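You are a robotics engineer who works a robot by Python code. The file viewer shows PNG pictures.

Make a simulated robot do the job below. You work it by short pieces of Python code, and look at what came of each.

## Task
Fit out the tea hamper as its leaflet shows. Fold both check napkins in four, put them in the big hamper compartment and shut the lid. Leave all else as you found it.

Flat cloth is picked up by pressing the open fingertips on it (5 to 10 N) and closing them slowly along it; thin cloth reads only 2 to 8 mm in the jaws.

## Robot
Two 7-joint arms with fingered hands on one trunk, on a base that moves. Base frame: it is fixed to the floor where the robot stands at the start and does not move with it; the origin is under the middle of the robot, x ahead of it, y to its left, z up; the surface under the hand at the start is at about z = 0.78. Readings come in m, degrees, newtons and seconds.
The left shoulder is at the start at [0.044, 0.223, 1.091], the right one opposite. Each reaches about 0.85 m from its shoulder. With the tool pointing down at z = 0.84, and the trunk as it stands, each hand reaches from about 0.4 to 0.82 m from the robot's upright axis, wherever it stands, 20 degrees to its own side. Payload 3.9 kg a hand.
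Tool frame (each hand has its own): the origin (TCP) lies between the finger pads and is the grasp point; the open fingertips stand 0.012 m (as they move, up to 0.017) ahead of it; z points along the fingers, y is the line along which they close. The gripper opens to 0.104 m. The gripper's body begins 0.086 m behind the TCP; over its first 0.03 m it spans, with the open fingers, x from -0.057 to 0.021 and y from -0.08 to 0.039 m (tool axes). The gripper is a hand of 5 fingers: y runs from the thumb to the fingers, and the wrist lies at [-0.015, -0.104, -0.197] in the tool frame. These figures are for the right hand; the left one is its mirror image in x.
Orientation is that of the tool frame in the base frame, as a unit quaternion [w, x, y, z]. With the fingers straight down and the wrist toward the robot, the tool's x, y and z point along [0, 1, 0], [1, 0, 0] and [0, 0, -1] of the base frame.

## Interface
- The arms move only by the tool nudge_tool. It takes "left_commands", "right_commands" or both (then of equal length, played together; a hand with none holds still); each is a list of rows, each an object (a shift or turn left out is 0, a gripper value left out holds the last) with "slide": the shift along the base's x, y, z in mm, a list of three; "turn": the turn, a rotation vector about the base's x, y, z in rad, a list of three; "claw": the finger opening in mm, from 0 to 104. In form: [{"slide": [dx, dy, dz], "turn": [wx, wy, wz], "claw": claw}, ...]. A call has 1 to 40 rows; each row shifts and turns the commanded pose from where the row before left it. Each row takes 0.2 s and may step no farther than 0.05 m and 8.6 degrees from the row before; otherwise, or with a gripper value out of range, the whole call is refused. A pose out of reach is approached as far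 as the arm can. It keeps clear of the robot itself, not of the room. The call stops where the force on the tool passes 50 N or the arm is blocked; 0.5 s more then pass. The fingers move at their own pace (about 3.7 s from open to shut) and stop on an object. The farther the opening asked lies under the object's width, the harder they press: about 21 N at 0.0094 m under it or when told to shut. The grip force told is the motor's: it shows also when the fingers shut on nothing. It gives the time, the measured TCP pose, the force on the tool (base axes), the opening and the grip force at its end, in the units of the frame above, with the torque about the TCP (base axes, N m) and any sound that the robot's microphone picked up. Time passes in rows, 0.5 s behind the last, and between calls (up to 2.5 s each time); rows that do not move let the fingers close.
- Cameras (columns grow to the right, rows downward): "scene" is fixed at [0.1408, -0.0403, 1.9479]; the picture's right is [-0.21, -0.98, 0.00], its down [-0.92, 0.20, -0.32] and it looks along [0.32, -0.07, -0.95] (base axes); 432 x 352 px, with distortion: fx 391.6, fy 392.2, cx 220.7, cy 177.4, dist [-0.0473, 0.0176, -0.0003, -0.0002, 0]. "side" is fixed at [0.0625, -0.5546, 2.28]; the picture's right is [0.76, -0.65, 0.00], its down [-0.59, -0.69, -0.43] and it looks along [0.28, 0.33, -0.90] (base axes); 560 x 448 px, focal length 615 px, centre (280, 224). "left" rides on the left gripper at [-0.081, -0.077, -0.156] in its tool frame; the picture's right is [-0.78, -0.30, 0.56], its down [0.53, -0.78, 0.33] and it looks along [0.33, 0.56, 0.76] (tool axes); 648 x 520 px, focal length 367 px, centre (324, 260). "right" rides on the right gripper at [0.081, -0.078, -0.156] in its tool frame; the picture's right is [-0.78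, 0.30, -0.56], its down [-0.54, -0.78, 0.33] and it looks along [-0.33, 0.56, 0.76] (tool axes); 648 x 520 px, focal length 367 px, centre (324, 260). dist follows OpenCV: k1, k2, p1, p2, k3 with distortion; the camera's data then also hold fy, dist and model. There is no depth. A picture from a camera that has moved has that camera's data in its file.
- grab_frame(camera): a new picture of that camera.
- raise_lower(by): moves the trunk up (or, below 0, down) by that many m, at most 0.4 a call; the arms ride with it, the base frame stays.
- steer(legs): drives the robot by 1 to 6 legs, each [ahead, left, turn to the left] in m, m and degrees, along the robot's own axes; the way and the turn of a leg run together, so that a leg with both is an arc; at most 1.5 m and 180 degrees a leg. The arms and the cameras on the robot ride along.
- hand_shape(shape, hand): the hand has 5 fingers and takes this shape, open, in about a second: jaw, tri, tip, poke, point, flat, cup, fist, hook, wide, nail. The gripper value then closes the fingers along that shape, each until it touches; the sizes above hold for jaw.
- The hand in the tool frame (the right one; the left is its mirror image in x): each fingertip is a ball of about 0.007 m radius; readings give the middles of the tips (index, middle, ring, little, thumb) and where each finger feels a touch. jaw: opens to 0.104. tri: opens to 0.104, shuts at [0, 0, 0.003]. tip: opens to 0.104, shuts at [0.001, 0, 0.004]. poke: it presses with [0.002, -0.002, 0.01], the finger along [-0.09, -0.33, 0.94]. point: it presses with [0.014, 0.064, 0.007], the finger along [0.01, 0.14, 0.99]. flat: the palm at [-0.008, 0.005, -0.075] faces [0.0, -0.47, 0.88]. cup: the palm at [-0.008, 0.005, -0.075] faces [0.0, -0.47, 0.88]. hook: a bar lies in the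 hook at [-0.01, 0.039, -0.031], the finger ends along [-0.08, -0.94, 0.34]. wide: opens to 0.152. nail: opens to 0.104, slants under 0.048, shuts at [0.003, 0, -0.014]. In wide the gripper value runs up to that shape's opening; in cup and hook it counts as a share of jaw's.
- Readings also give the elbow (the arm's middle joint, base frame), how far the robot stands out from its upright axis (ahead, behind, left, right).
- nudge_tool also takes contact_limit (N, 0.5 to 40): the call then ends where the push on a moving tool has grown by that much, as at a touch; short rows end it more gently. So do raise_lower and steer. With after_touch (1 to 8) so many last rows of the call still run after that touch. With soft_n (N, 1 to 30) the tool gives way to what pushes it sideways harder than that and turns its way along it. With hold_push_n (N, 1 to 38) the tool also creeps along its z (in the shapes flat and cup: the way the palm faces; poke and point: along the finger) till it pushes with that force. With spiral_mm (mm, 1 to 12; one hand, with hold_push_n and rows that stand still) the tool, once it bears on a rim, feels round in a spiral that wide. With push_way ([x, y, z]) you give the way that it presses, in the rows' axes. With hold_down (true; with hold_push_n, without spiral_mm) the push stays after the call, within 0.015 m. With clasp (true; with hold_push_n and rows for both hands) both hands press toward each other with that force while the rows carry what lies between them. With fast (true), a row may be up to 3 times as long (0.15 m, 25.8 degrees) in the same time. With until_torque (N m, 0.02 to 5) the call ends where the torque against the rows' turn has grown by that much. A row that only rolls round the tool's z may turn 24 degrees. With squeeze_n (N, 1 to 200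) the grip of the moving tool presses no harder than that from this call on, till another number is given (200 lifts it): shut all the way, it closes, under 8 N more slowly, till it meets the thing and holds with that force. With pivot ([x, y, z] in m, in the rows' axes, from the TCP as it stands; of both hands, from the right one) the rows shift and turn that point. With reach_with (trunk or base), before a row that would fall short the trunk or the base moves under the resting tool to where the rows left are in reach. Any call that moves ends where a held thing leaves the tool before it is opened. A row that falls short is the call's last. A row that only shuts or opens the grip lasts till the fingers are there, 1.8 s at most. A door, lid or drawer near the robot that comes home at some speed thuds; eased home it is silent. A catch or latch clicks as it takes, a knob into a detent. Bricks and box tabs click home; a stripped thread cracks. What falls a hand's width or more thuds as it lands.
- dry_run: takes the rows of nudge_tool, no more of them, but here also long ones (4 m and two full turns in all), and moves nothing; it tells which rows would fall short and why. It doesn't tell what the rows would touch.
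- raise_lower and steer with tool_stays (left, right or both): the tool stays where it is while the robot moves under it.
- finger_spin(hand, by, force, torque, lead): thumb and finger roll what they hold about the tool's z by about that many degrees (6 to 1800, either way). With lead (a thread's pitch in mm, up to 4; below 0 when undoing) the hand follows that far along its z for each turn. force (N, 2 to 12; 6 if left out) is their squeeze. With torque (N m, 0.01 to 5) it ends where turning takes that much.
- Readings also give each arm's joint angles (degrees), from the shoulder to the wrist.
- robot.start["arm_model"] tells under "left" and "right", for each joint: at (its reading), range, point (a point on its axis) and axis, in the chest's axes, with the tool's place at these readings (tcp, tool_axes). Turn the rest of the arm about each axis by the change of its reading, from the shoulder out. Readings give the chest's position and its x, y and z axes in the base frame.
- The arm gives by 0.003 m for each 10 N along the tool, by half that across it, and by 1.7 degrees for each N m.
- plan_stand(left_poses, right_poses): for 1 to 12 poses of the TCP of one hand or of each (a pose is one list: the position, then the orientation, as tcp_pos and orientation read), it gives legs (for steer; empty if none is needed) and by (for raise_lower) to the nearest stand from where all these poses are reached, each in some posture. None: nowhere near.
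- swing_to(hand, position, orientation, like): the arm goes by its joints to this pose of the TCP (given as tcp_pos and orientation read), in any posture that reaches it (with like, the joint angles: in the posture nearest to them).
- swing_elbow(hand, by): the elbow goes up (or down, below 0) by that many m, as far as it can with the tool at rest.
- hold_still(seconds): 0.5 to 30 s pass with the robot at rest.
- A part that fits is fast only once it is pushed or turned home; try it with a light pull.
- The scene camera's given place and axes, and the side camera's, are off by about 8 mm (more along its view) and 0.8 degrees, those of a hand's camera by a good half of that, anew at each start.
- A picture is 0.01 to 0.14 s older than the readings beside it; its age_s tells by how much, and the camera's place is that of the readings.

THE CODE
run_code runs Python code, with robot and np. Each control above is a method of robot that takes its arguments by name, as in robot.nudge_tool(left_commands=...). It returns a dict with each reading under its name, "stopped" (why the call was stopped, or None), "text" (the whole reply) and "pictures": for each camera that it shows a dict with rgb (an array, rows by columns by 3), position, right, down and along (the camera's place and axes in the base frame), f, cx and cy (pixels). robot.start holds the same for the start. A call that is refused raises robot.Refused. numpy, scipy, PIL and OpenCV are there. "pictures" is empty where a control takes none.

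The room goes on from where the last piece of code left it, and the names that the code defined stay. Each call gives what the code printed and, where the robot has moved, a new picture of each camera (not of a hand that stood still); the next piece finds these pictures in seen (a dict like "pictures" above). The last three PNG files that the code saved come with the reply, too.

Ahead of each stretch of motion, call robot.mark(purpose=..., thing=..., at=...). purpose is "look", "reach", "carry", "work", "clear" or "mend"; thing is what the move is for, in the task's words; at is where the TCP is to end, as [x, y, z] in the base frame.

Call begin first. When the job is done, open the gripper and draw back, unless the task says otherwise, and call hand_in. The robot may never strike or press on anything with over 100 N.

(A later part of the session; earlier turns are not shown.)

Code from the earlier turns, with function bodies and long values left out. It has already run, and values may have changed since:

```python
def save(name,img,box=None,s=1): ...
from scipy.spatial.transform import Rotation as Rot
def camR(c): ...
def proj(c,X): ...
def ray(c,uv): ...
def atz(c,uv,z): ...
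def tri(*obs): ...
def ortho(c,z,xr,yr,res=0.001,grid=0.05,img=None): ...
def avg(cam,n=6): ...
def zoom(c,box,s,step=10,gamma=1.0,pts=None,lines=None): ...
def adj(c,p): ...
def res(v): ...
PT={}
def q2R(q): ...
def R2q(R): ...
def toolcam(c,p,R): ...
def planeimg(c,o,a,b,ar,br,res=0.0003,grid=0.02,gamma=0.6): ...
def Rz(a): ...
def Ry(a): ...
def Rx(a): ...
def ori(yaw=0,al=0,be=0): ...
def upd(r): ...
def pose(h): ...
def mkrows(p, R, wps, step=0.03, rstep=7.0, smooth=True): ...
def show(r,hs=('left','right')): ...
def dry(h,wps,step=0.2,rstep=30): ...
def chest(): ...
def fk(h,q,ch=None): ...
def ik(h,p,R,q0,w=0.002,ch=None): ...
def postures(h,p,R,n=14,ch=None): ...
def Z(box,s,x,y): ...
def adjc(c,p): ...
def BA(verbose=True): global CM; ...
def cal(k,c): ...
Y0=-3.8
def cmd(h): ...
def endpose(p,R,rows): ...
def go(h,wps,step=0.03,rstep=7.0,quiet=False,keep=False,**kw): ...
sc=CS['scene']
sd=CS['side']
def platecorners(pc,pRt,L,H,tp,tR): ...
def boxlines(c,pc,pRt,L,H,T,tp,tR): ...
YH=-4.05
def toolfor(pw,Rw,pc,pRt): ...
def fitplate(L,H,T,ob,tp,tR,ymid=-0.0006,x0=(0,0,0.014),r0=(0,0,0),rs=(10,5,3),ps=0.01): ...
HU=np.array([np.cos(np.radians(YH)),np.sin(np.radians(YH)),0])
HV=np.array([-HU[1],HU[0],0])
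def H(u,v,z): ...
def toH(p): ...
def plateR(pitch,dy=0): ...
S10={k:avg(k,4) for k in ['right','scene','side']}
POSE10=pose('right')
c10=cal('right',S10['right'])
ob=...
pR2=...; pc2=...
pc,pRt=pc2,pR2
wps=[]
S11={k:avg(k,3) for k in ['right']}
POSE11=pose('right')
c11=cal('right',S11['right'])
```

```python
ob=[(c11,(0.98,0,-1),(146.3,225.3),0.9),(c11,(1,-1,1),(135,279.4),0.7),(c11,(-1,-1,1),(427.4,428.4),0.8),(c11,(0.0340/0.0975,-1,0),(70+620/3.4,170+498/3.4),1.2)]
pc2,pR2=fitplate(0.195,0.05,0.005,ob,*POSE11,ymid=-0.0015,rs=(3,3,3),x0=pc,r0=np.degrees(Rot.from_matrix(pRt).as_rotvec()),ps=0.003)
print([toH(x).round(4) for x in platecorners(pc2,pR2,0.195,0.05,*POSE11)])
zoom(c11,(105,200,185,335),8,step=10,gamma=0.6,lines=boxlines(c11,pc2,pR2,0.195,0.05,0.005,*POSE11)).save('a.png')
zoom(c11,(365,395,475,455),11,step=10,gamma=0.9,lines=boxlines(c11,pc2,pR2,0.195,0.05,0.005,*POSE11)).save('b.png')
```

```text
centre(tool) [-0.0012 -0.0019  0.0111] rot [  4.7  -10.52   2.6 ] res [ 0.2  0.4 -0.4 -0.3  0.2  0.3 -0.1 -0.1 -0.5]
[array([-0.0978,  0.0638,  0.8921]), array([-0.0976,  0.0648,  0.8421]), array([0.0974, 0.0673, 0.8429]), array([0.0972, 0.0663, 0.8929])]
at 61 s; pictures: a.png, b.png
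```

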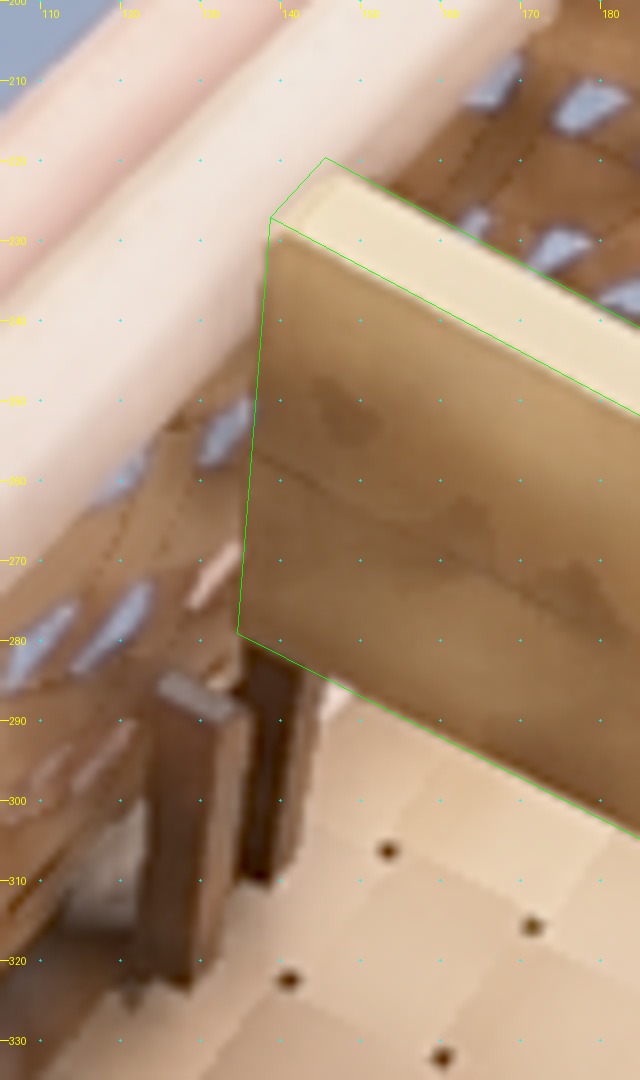

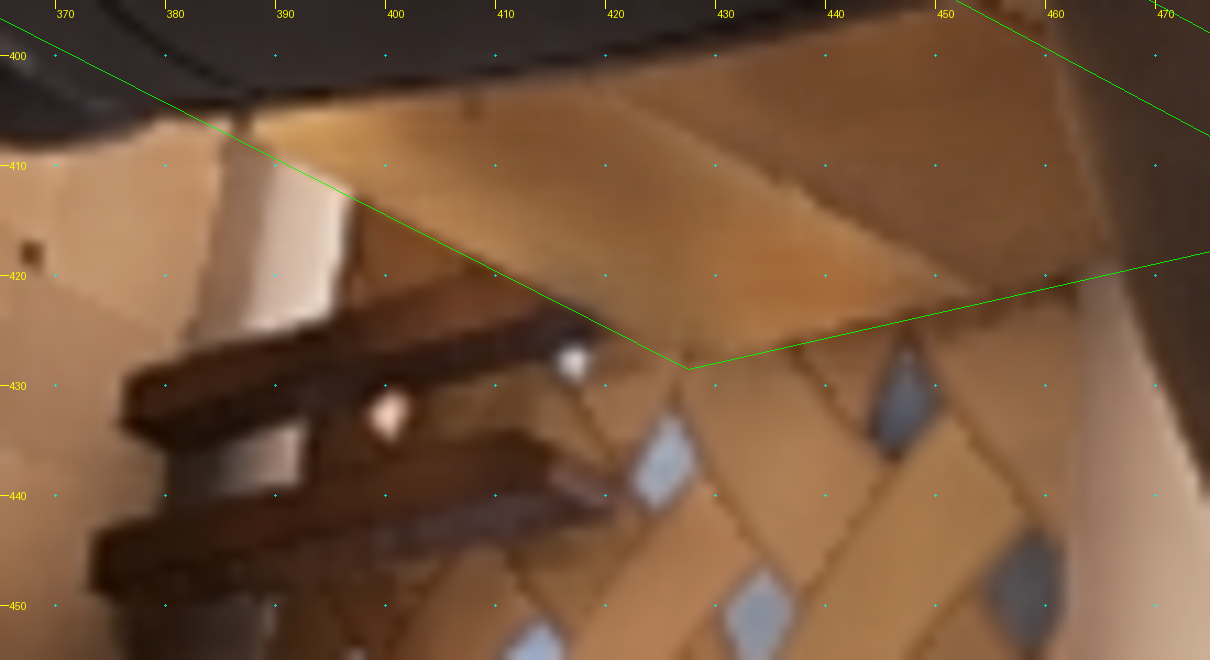

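```python
pc,pRt=pc2,pR2
p,R=cmd('right')
R2=Rz(-0.8)@R
r=go('right',[dict(p=p-0.0008*HV-0.0006*HU+[0,0,-0.003],R=R2,n=2),dict(p=p-0.0008*HV-0.0006*HU+[0,0,-0.015],n=3)],contact_limit=3.5)
S11={k:avg(k,3) for k in ['right']}; POSE11=pose('right'); c11=cal('right',S11['right'])
print([toH(x).round(4) for x in platecorners(pc,pRt,0.195,0.05,*POSE11)])
zoom(c11,(70,170,480,460),3.4,step=20,gamma=0.6,lines=boxlines(c11,pc,pRt,0.195,0.05,0.005,*POSE11)).save('a.png')
```

```text
t 62.9 stopped: None
right [ 0.5007 -0.3897  0.8634] y [0.028 0.994 0.108] z [-0.176  0.111 -0.978] F [-0.4, -0.2, -0.3] M [-0.03, -0.05, -0.04] w 0.0 g 17.8 q [78.8, 53.8, -63.9, 53.1, 118.4, -101.4, -83.2] el [0.244, -0.477, 1.036]
   right_touch : [[0.0091, 0.0015, 0.0033], [-0.0071, 0.001, 0.0031], None, None, [-0.0003, -0.0038, 0.0032]]
   right joints allow a turn about the tool's z of : [250.0, -20.0]
[array([-0.0978,  0.0636,  0.877 ]), array([-0.0977,  0.0648,  0.827 ]), array([0.0973, 0.0657, 0.8272]), array([0.0972, 0.0646, 0.8772])]
at 63 s; pictures: scene, right, side, a.png
```

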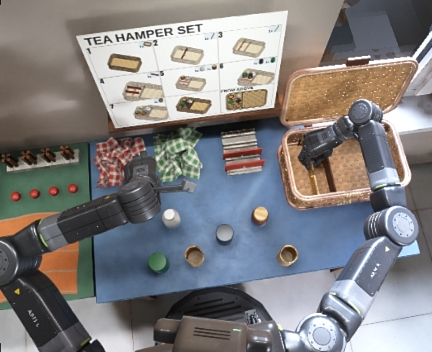

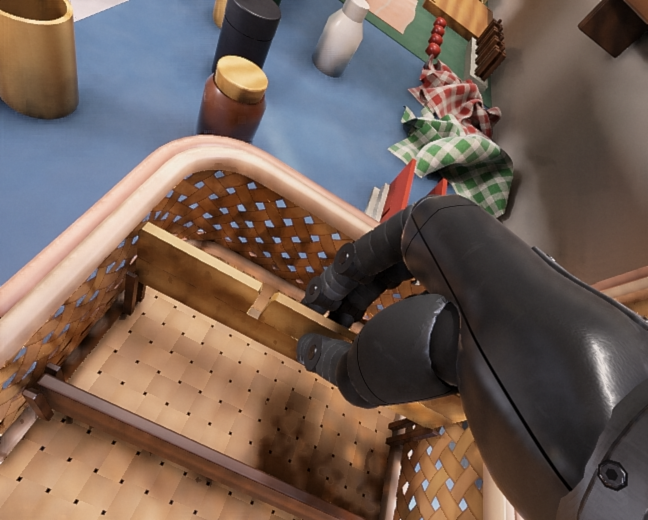

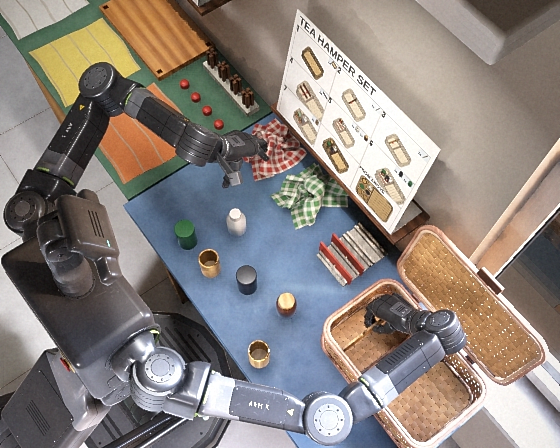

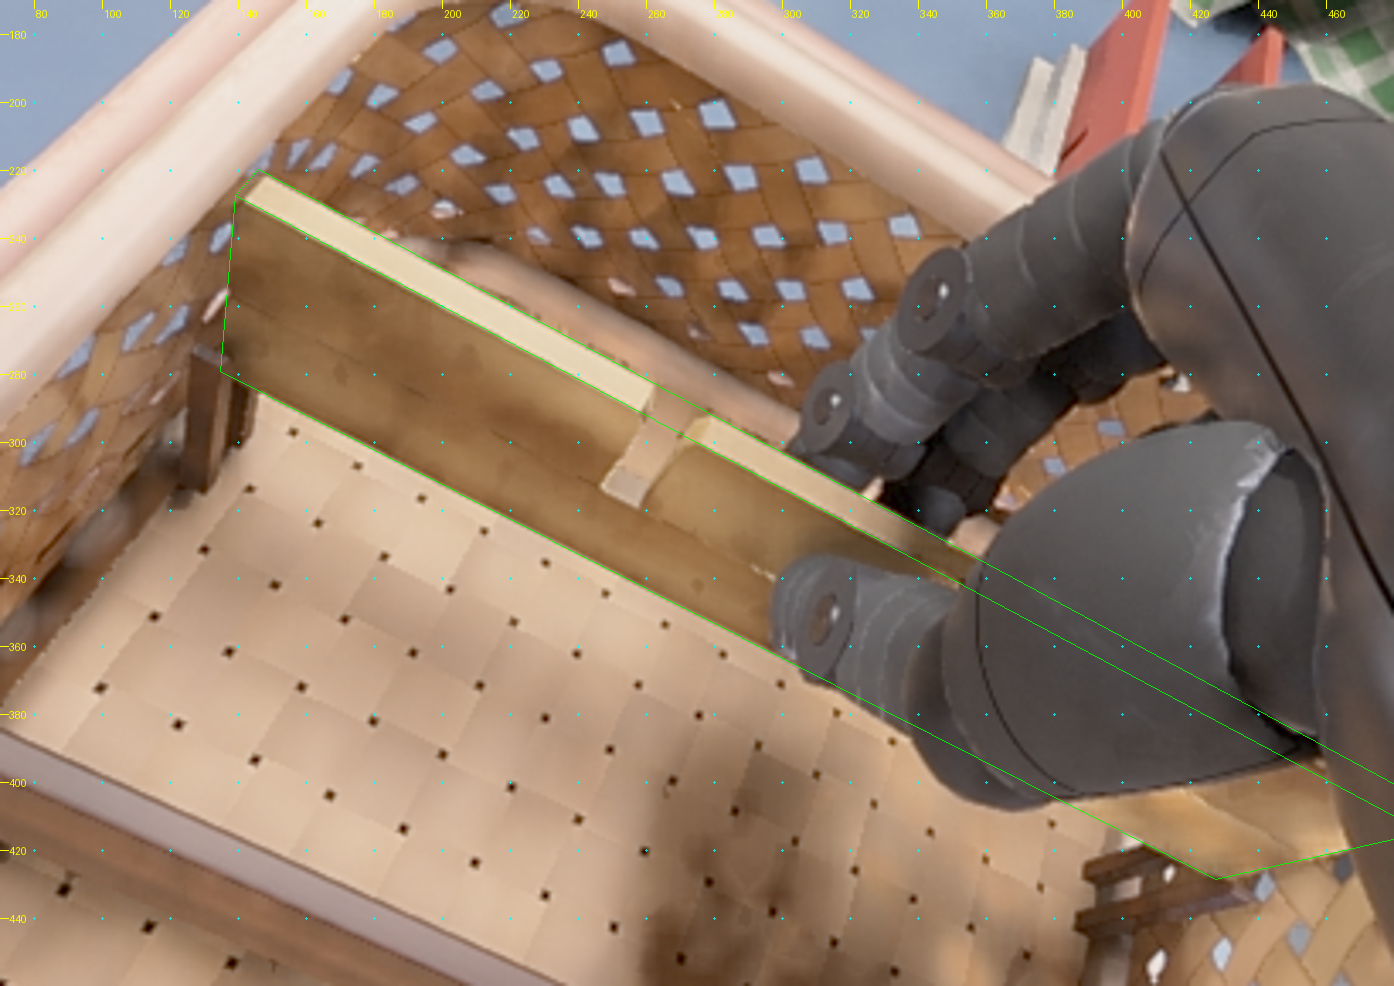

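```python
p,R=cmd('right')
r=go('right',[dict(p=p+[0,0,-0.045],n=8)],contact_limit=4)
S12={k:avg(k,3) for k in ['right']}; POSE12=pose('right'); c12=cal('right',S12['right'])
print([toH(x).round(4) for x in platecorners(pc,pRt,0.195,0.05,*POSE12)])
zoom(c12,(70,170,500,480),3.2,step=20,gamma=0.6,lines=boxlines(c12,pc,pRt,0.195,0.05,0.005,*POSE12)).save('a.png')
```

```text
t 65.4 stopped: stopped in row 8 (right hand): the force on the tool changed by as much as was asked; the commanded pose now lies on the row's line, as far along as the tool got
right [ 0.5007 -0.39    0.8255] y [0.028 0.994 0.108] z [-0.176  0.111 -0.978] F [-0.3, -0.4, 0.0] M [0.0, -0.04, -0.05] w 0.0 g 17.8 q [74.9, 52.5, -63.4, 51.0, 117.2, -99.1, -86.8] el [0.245, -0.472, 1.02]
   right_touch : [[0.008, 0.0014, 0.0036], [-0.0091, 0.0012, 0.0042], None, None, [0.0002, -0.0041, 0.0032]]
   right joints allow a turn about the tool's z of : [260.0, -20.0]
   stopped in row 8 (right hand) : the force on the tool changed by as much as was asked; the commanded pose now lies on the row's line, as far along as the tool got
[array([-0.0977,  0.0633,  0.8391]), array([-0.0977,  0.0645,  0.7891]), array([0.0973, 0.0654, 0.7893]), array([0.0972, 0.0643, 0.8393])]
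at 65 s; pictures: scene, right, side, a.png
```

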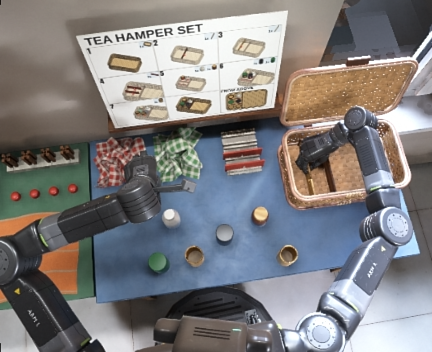

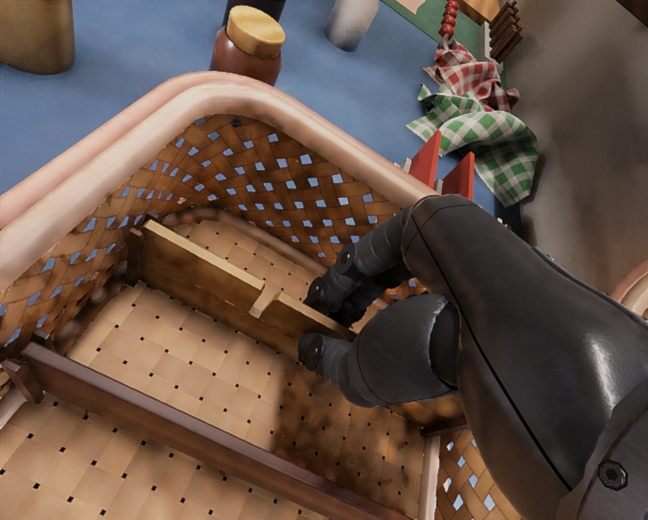

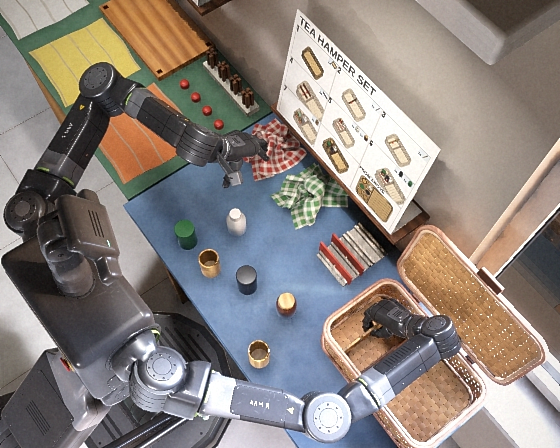

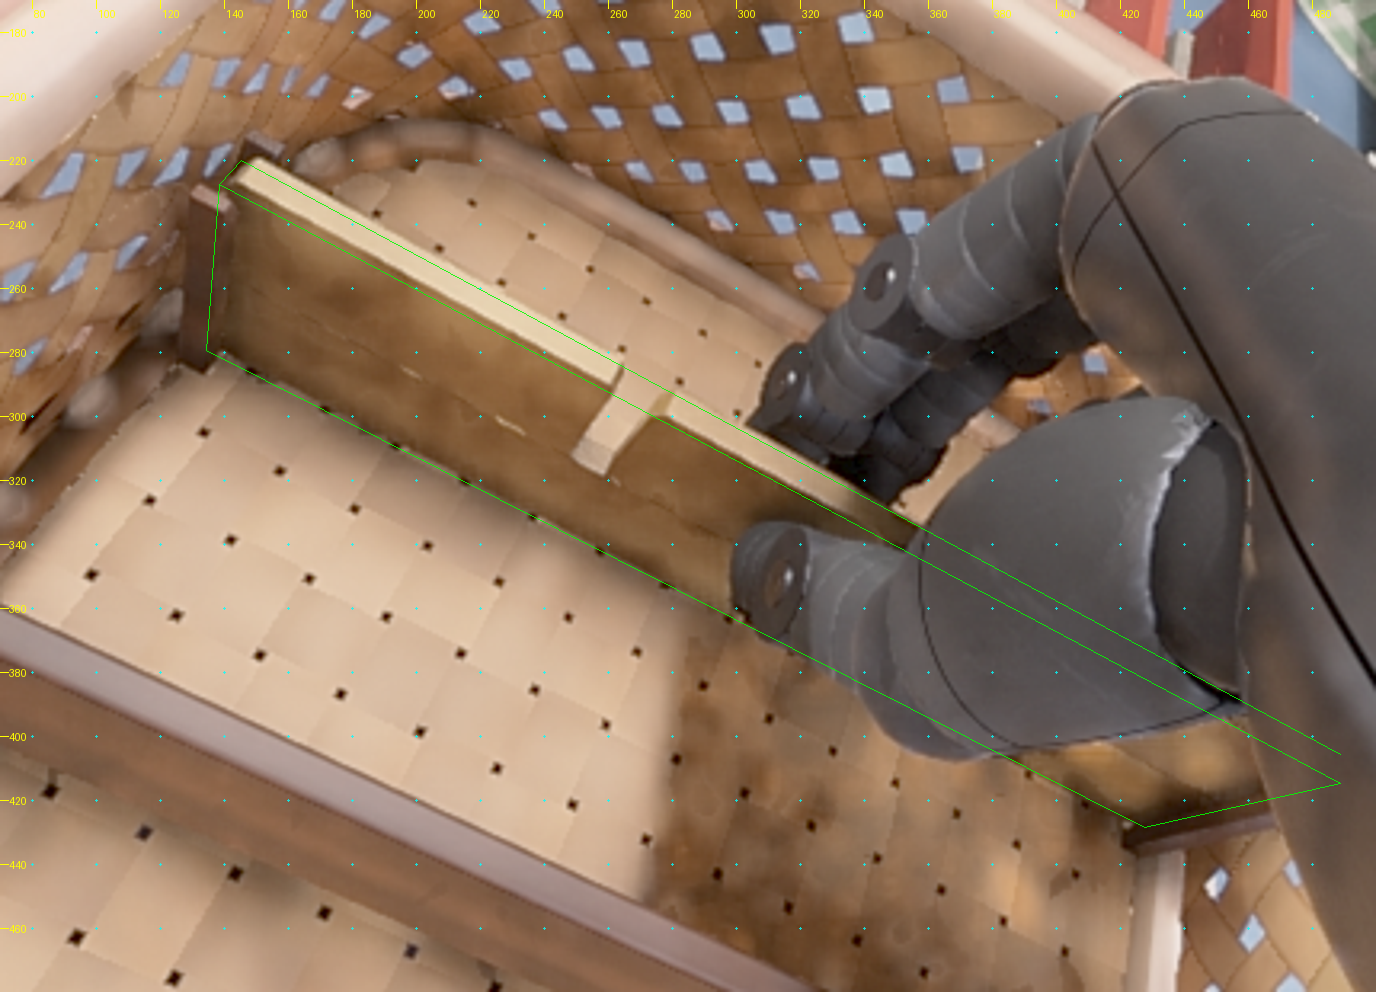

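```python
robot.mark(purpose='clear',thing='yellow divider',at=[0.50,-0.39,0.92])
p,R=cmd('right')
r=go('right',[dict(claw=26,n=1)],quiet=True)
robot.mark(purpose='reach',thing='red divider',at=[0.596,-0.234,0.824])
r=go('right',[dict(p=p+[0,-0.002,0.02],n=1),dict(p=(0.498,-0.393,0.895),R=ori(78,3),n=3),dict(p=(0.50,-0.365,0.925),R=ori(60,3),n=3),dict(p=(0.525,-0.28,0.92),R=ori(25,4),n=5),dict(p=(0.58,-0.238,0.875),R=ori(0,5),n=4),dict(p=(0.5955,-0.2342,0.852),R=ori(Y0,4),n=2)])
S13={k:avg(k,3) for k in ['right','side','scene']}; c13=cal('right',S13['right'])
zoom(c13,(60,150,460,520),3,step=20,gamma=0.6,pts=proj(c13,[PT[k] for k in('r1L','r1R','r2L','r2R')])).save('a.png')
zoom(S13['side'],(320,270,450,400),8).save('b.png')
```

```text
t 71.3 stopped: None
right [ 0.595  -0.2336  0.8512] y [ 0.996 -0.062  0.071] z [ 0.071  0.001 -0.997] F [-0.1, 0.1, -0.1] M [-0.01, -0.02, -0.01] w 0.0247 g 0.1 q [76.5, 48.8, -71.1, 100.8, 44.1, -71.1, 57.0] el [0.262, -0.457, 1.016]
   right joints allow a turn about the tool's z of : [150.0, -140.0]
at 71 s; pictures: scene, right, side, a.png, b.png
```

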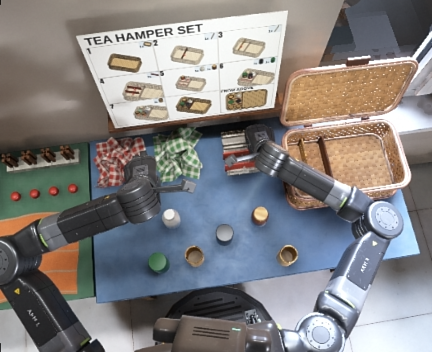

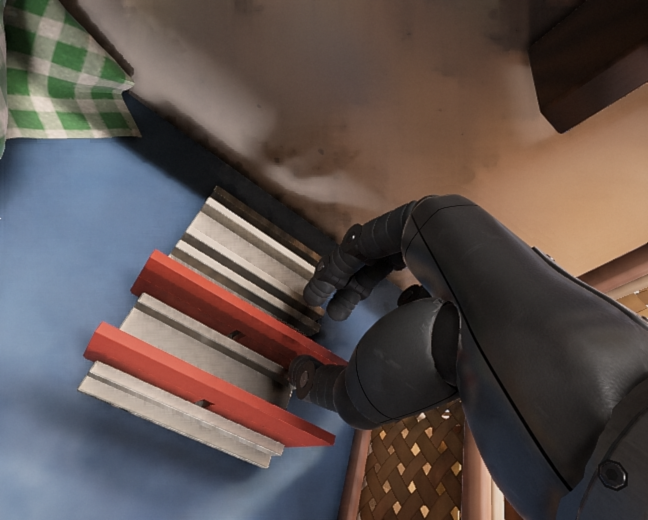

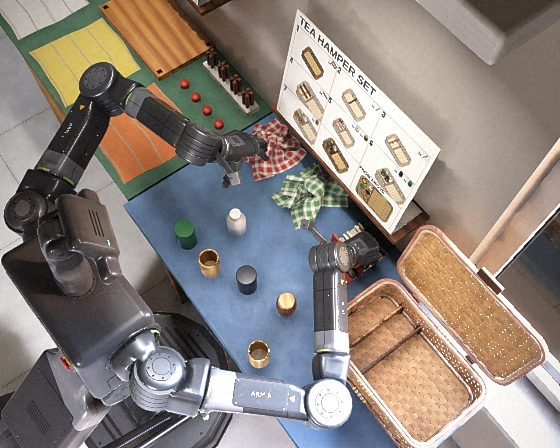

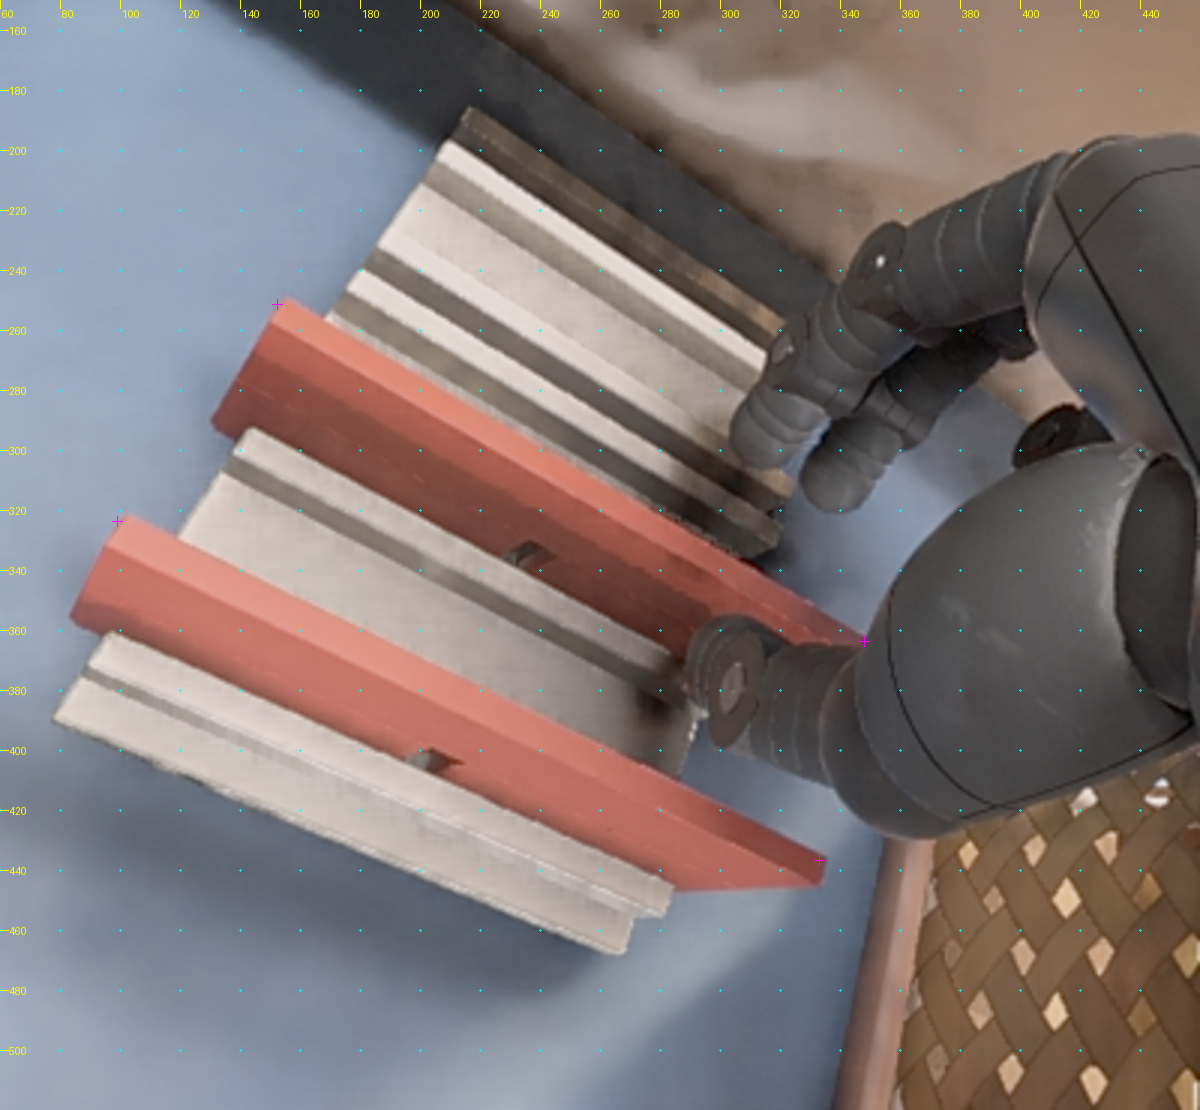

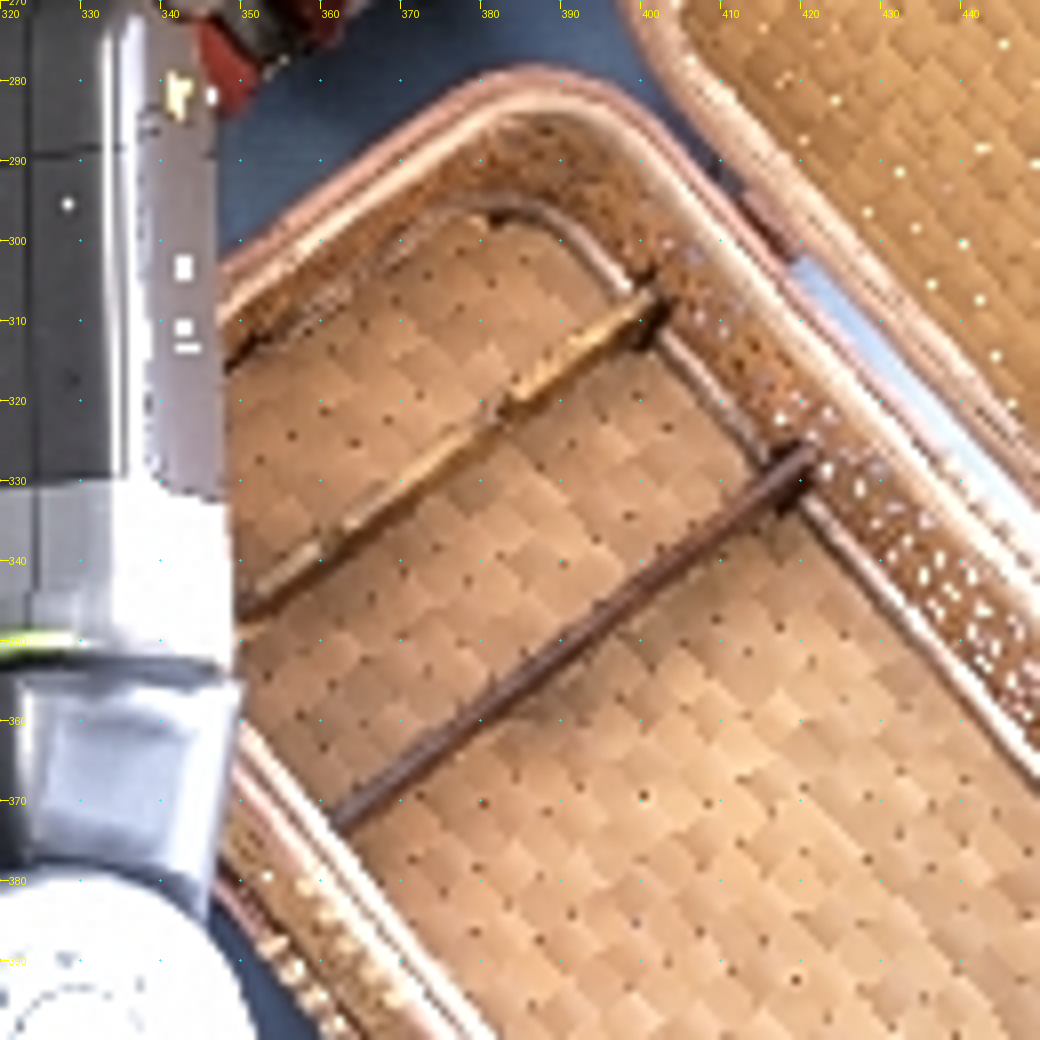

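```python
r=go('right',[dict(p=(0.5953,-0.2342,0.824),R=ori(Y0,2.5),n=3)],contact_limit=6)
assert not r['stopped']
r=go('right',[dict(claw=0,n=1)],squeeze_n=21)
assert r['right_grasp_force']>10 and r['right_touch'][0] and r['right_touch'][4]
Sg=avg('right',2); POSEg=pose('right')
pt=H(0.0327,0.065-0.028-0.005,0.934)
robot.mark(purpose='carry',thing='red divider',at=H(0.0327,0.037,0.825).tolist())
r=go('right',[dict(p=(0.5953,-0.2342,0.842),n=2),dict(p=(0.588,-0.2335,0.885),R=ori(Y0,6),n=2),dict(p=(0.56,-0.24,0.925),R=ori(Y0,5),n=2),dict(p=(0.54,-0.29,0.94),R=ori(YH,3),n=2),dict(p=pt+[0,0.02,0.005],n=4),dict(p=pt,n=2)])
S14={k:avg(k,3) for k in ['right','side','scene']}; c14=cal('right',S14['right']); POSE14=pose('right')
zoom(c14,(100,180,460,480),3.8,step=20,gamma=0.7).save('a.png')
zoom(S14['side'],(330,270,440,380),9).save('b.png')
zoom(S14['scene'],(275,120,365,215),10).save('c.png')
```

```text
t 72.9 stopped: None
right [ 0.5947 -0.2338  0.8242] y [ 0.997 -0.061  0.052] z [ 0.052 -0.003 -0.999] F [-0.5, -0.2, 0.2] M [0.02, -0.05, 0.01] w 0.0247 g 0.0 q [74.1, 48.0, -71.8, 99.1, 42.5, -69.2, 57.1] el [0.262, -0.454, 1.006]
   right joints allow a turn about the tool's z of : [140.0, -130.0]
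t 74.6 stopped: None
right [ 0.5949 -0.2342  0.8243] y [ 0.997 -0.061  0.044] z [ 0.044  0.    -0.999] F [0.4, -0.7, -0.2] M [0.05, -0.08, 0.05] w 0.0004 g 21.1 q [74.2, 47.9, -71.7, 98.7, 43.2, -69.3, 56.6] el [0.262, -0.453, 1.006]
   left_mean force : [-0.47, 0.15, 0.36]
   right_mean force : [-0.2, -0.16, 0.18]
   right_touch : [[0.0091, 0.0018, 0.0042], [-0.0119, 0.0012, 0.0048], None, None, [0.0002, -0.0035, 0.0028]]
   right joints allow a turn about the tool's z of : [140.0, -130.0]
t 78.0 stopped: None
right [ 0.5293 -0.4256  0.934 ] y [ 0.996 -0.069  0.052] z [ 0.052 -0.    -0.999] F [-0.1, 0.0, -0.5] M [0.02, -0.03, 0.0] w 0.0016 g 21.1 q [78.7, 76.8, -62.1, 102.7, 68.5, -65.8, 31.2] el [0.134, -0.538, 1.071]
   right_touch : [[0.0064, 0.0019, 0.0041], [-0.0116, 0.0009, 0.0036], None, None, [-0.0023, -0.0038, 0.0032]]
   right joints allow a turn about the tool's z of : [170.0, -120.0]
at 78 s; pictures: scene, right, side, a.png, b.png, c.png
```

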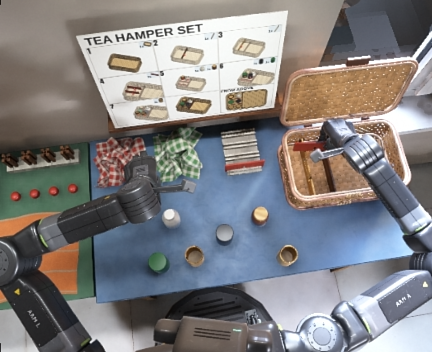

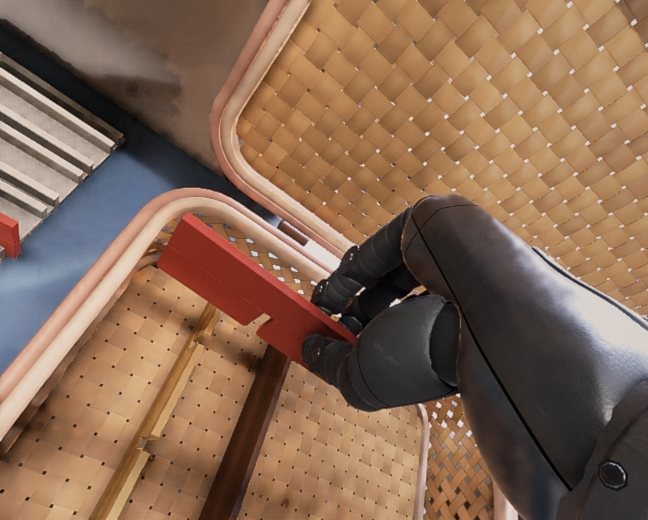

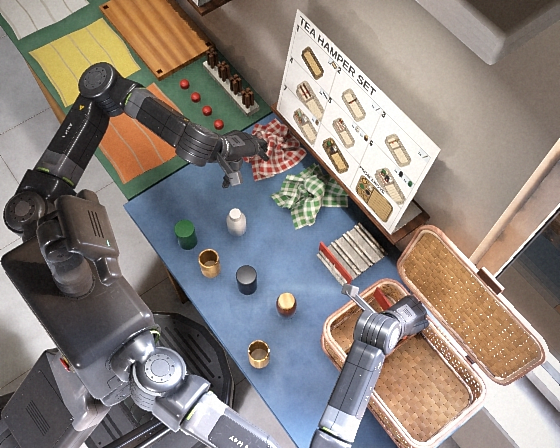

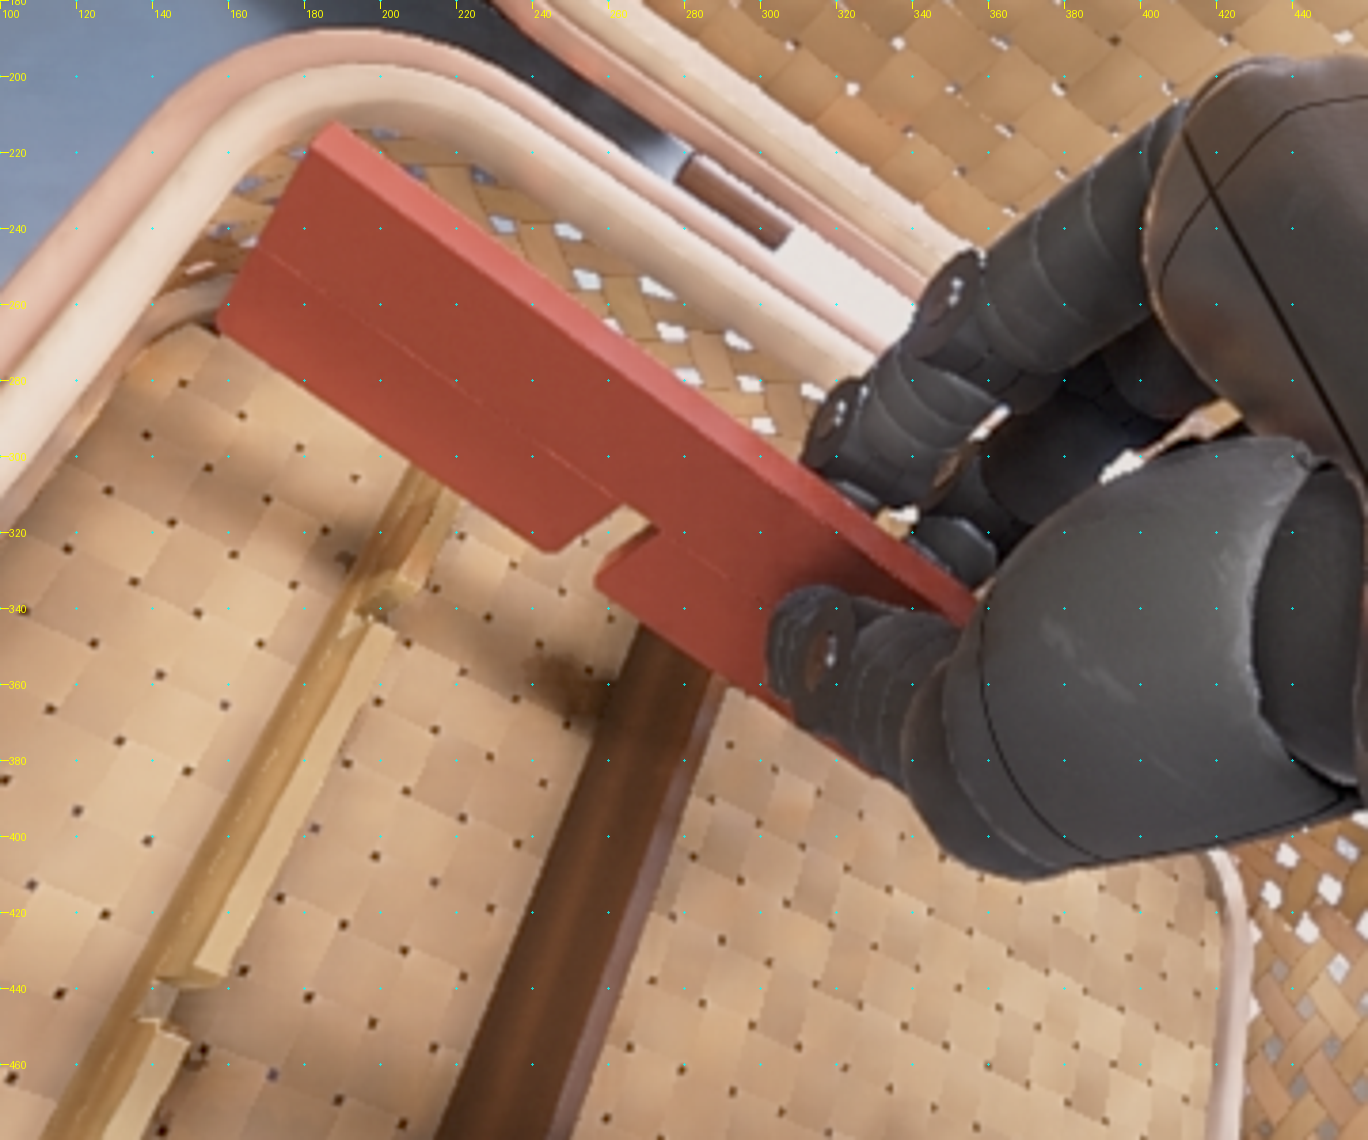

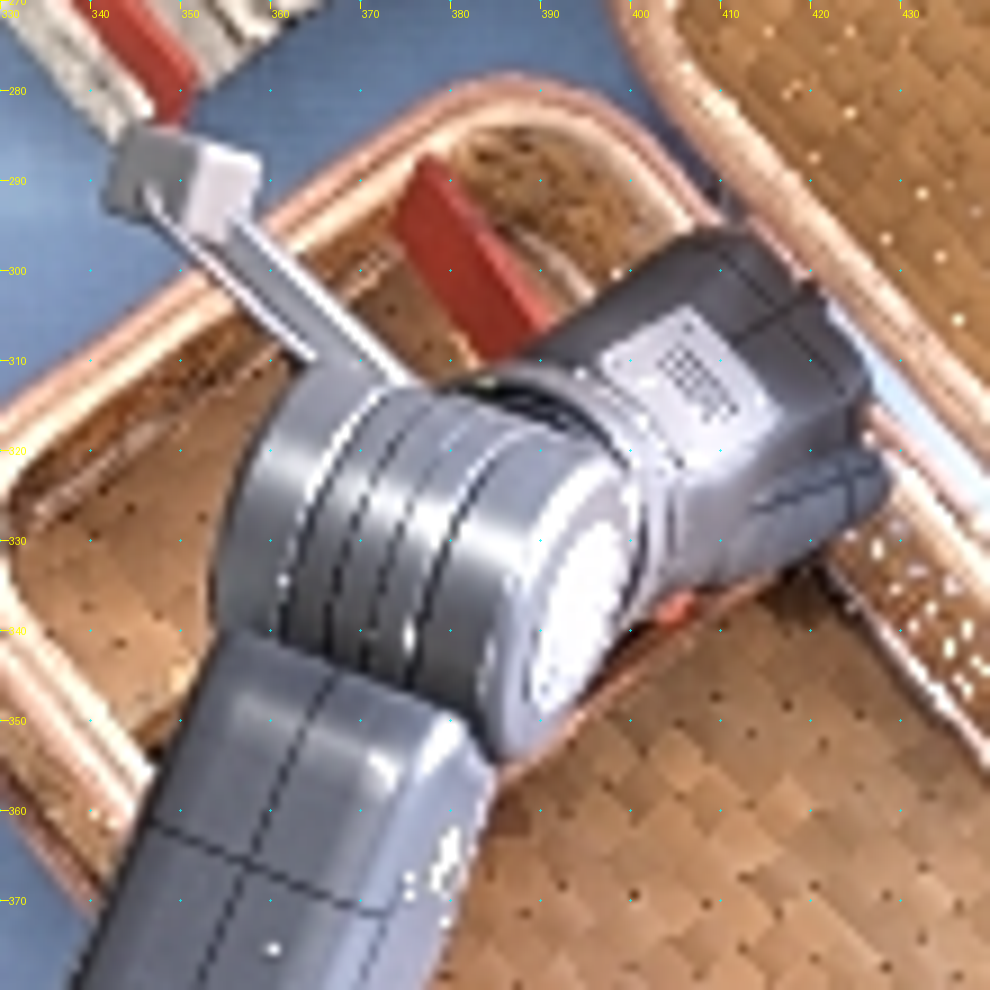

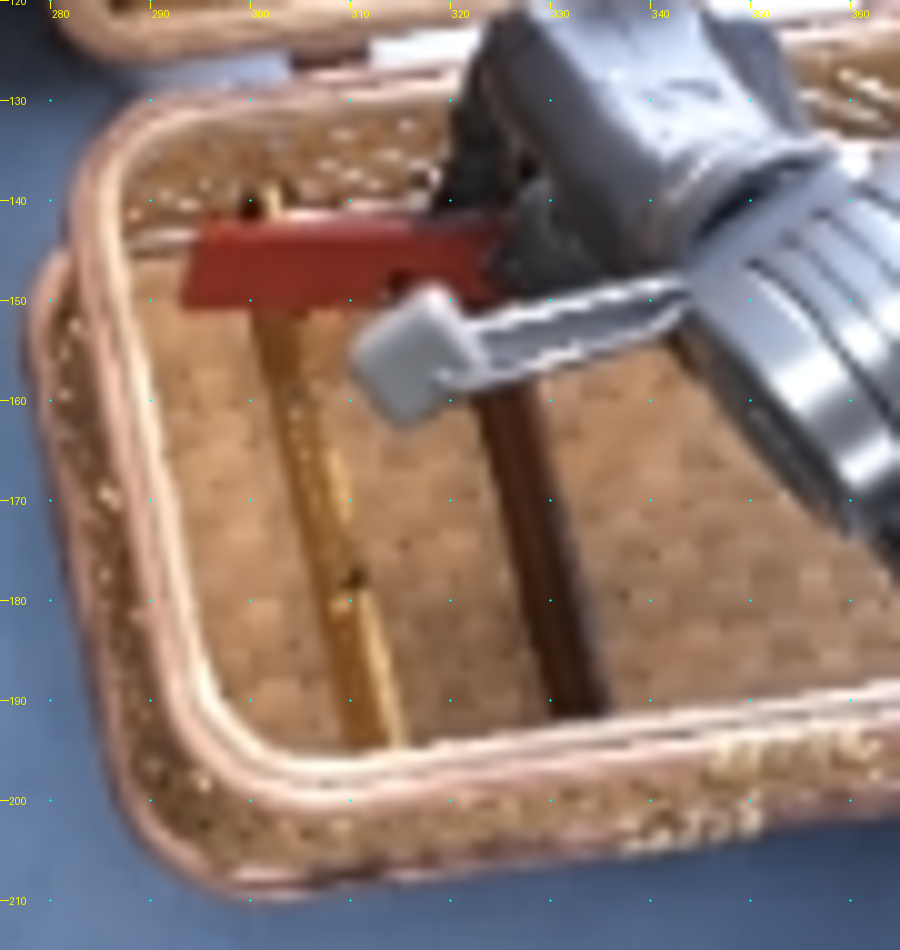

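```python
LR=0.1235
ob=[(c14,(1,0,-1),(184.5,214.7),0.8),(c14,(1,-1,1),(156,266),0.8),(c14,(0,-1,0),(268.8,315.7),1.0),(c14,(0,-1,1),(250.5,330),1.5),
(sc,(1,0,-1),(295.3,141.8),0.6),(sc,(1,-1,1),(293,151),0.6),(sd,(1,0,-1),(377.6,287),0.6),(sd,(1,-1,1),(373.5,295.7),0.6)]
pc,pRt=fitplate(LR,0.05,0.005,ob,*POSE14,ymid=-0.001,x0=(0.028,0,0.014),rs=(10,10,10))
print([toH(x).round(4) for x in platecorners(pc,pRt,LR,0.05,*POSE14)])
print('notches',toH(atz(c14,(203.7,339.6),0.836)),toH(atz(c14,(150.4,445),0.836)))
print('dark top',toH(atz(c14,(100+720/3.8,180+685/3.8),0.836)),toH(atz(c14,(100+558/3.8,180+1135/3.8),0.836)))
zoom(c14,(100,180,460,480),3.8,step=20,gamma=0.7,lines=boxlines(c14,pc,pRt,LR,0.05,0.005,*POSE14)).save('a.png')
planeimg(c14,H(0,0,0.880),-HV,-HU,(-0.15,-0.11),(-0.06,0.0),0.0001,grid=0.005,gamma=1.2).save('b.png')
```

```text
centre(tool) [0.0241 0.0017 0.0139] rot [ 5.07 -2.81  7.16] res [-0.4 -0.5 -0.  -0.4  0.6  1.4 -0.3  0.6 -0.1  1.7  0.2  0.1  0.4 -0.5  0.5 -0.3 -1. ]
[array([0.0427, 0.118 , 0.9425]), array([0.0407, 0.116 , 0.8926]), array([ 0.0255, -0.0065,  0.8981]), array([ 0.0274, -0.0045,  0.948 ])]
notches [0.0344 0.0649 0.836 ] [-0.0335  0.0642  0.836 ]
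dark top [ 0.0506 -0.0011  0.836 ] [-0.0316 -0.0003  0.836 ]
at 78 s; pictures: a.png, b.png
```

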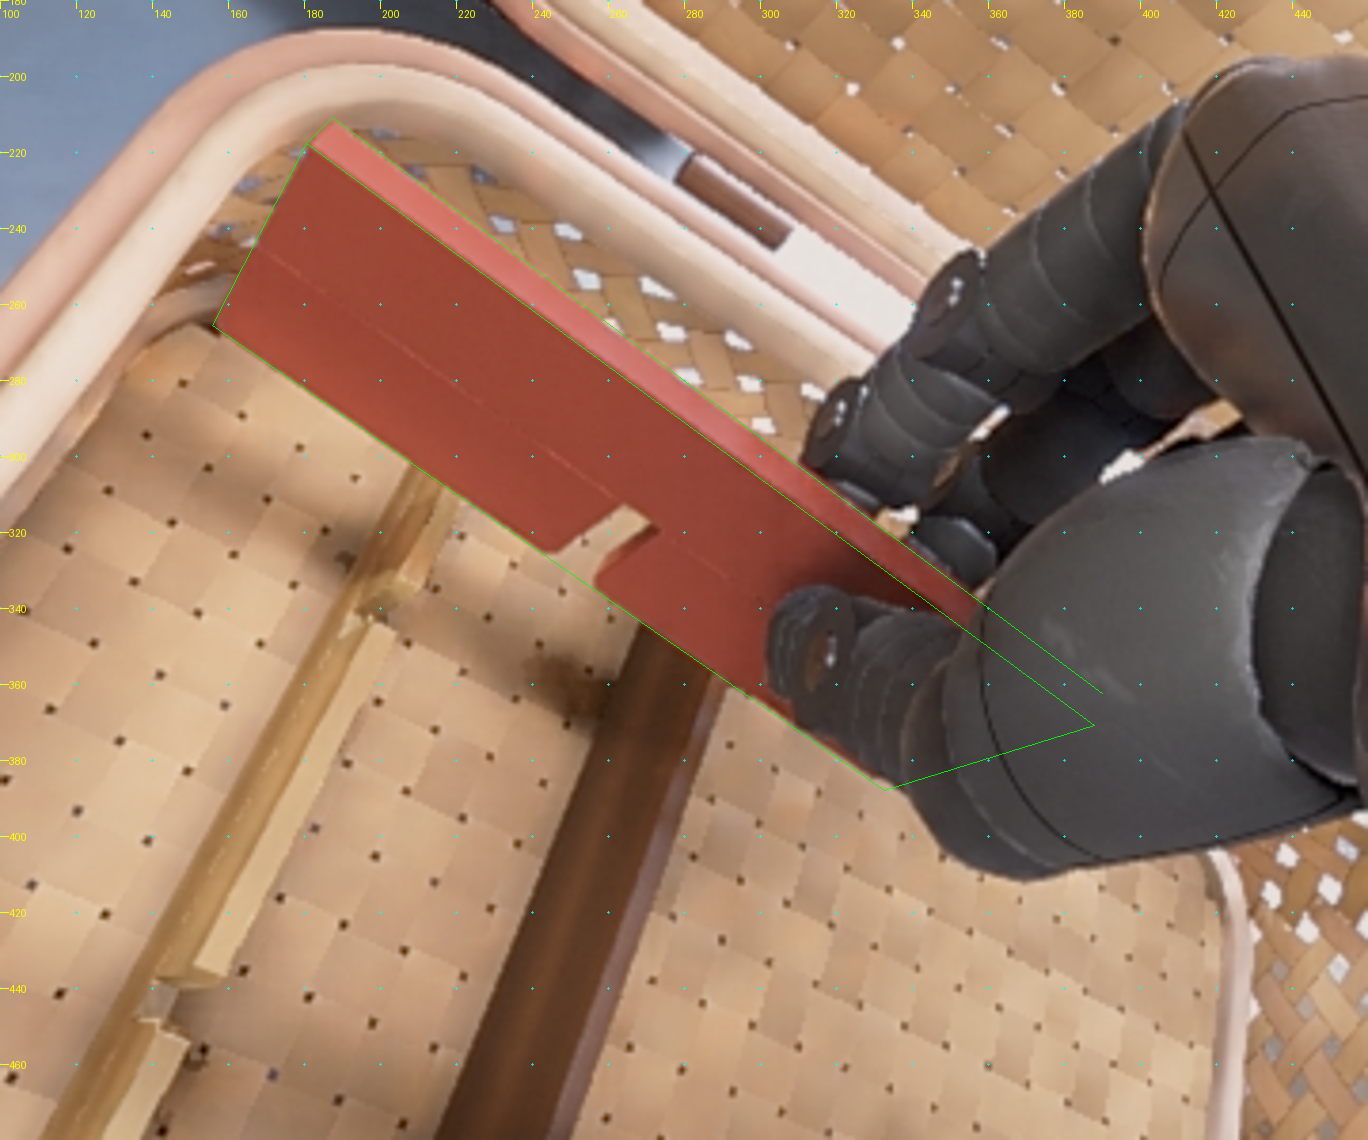

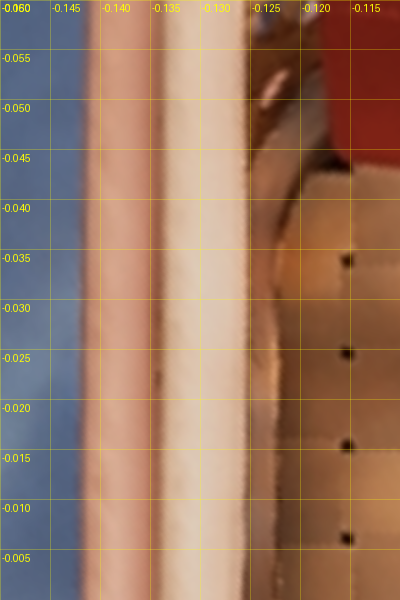

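```python
wps=[]
for u,v,z,n in [(0.0342,0.059,0.912,2),(0.0342,0.060,0.895,2),(0.0342,0.0635,0.869,3)]:
    p,R=toolfor(H(u,v,z),ori(YH),pc,pRt); wps.append(dict(p=p,R=R,n=n))
r=go('right',wps,contact_limit=4)
S15={k:avg(k,3) for k in ['right','side','scene']}; c15=cal('right',S15['right']); POSE15=pose('right')
zoom(c15,(100,180,460,480),3.8,step=20,gamma=0.7,lines=boxlines(c15,pc,pRt,LR,0.05,0.005,*POSE15)).save('a.png')
zoom(S15['side'],(330,270,440,380),9,lines=boxlines(sd,pc,pRt,LR,0.05,0.005,*POSE15)).save('b.png')
zoom(S15['scene'],(275,120,365,215),10,lines=boxlines(sc,pc,pRt,LR,0.05,0.005,*POSE15)).save('c.png')
```

```text
t 80.7 stopped: None
right [ 0.5311 -0.4189  0.8814] y [0.994 0.056 0.095] z [ 0.092  0.048 -0.995] F [-1.1, -1.8, -0.4] M [0.03, -0.12, 0.01] w 0.0 g 20.8 q [70.8, 78.8, -64.1, 101.7, 71.6, -50.9, 24.0] el [0.121, -0.541, 1.063]
   right_touch : [[0.0086, 0.0018, 0.004], [-0.0077, -0.0028, 0.0022], None, None, [0.0038, -0.0039, 0.0028]]
   right joints allow a turn about the tool's z of : [160.0, -160.0]
at 81 s; pictures: scene, right, side, a.png, b.png, c.png
```

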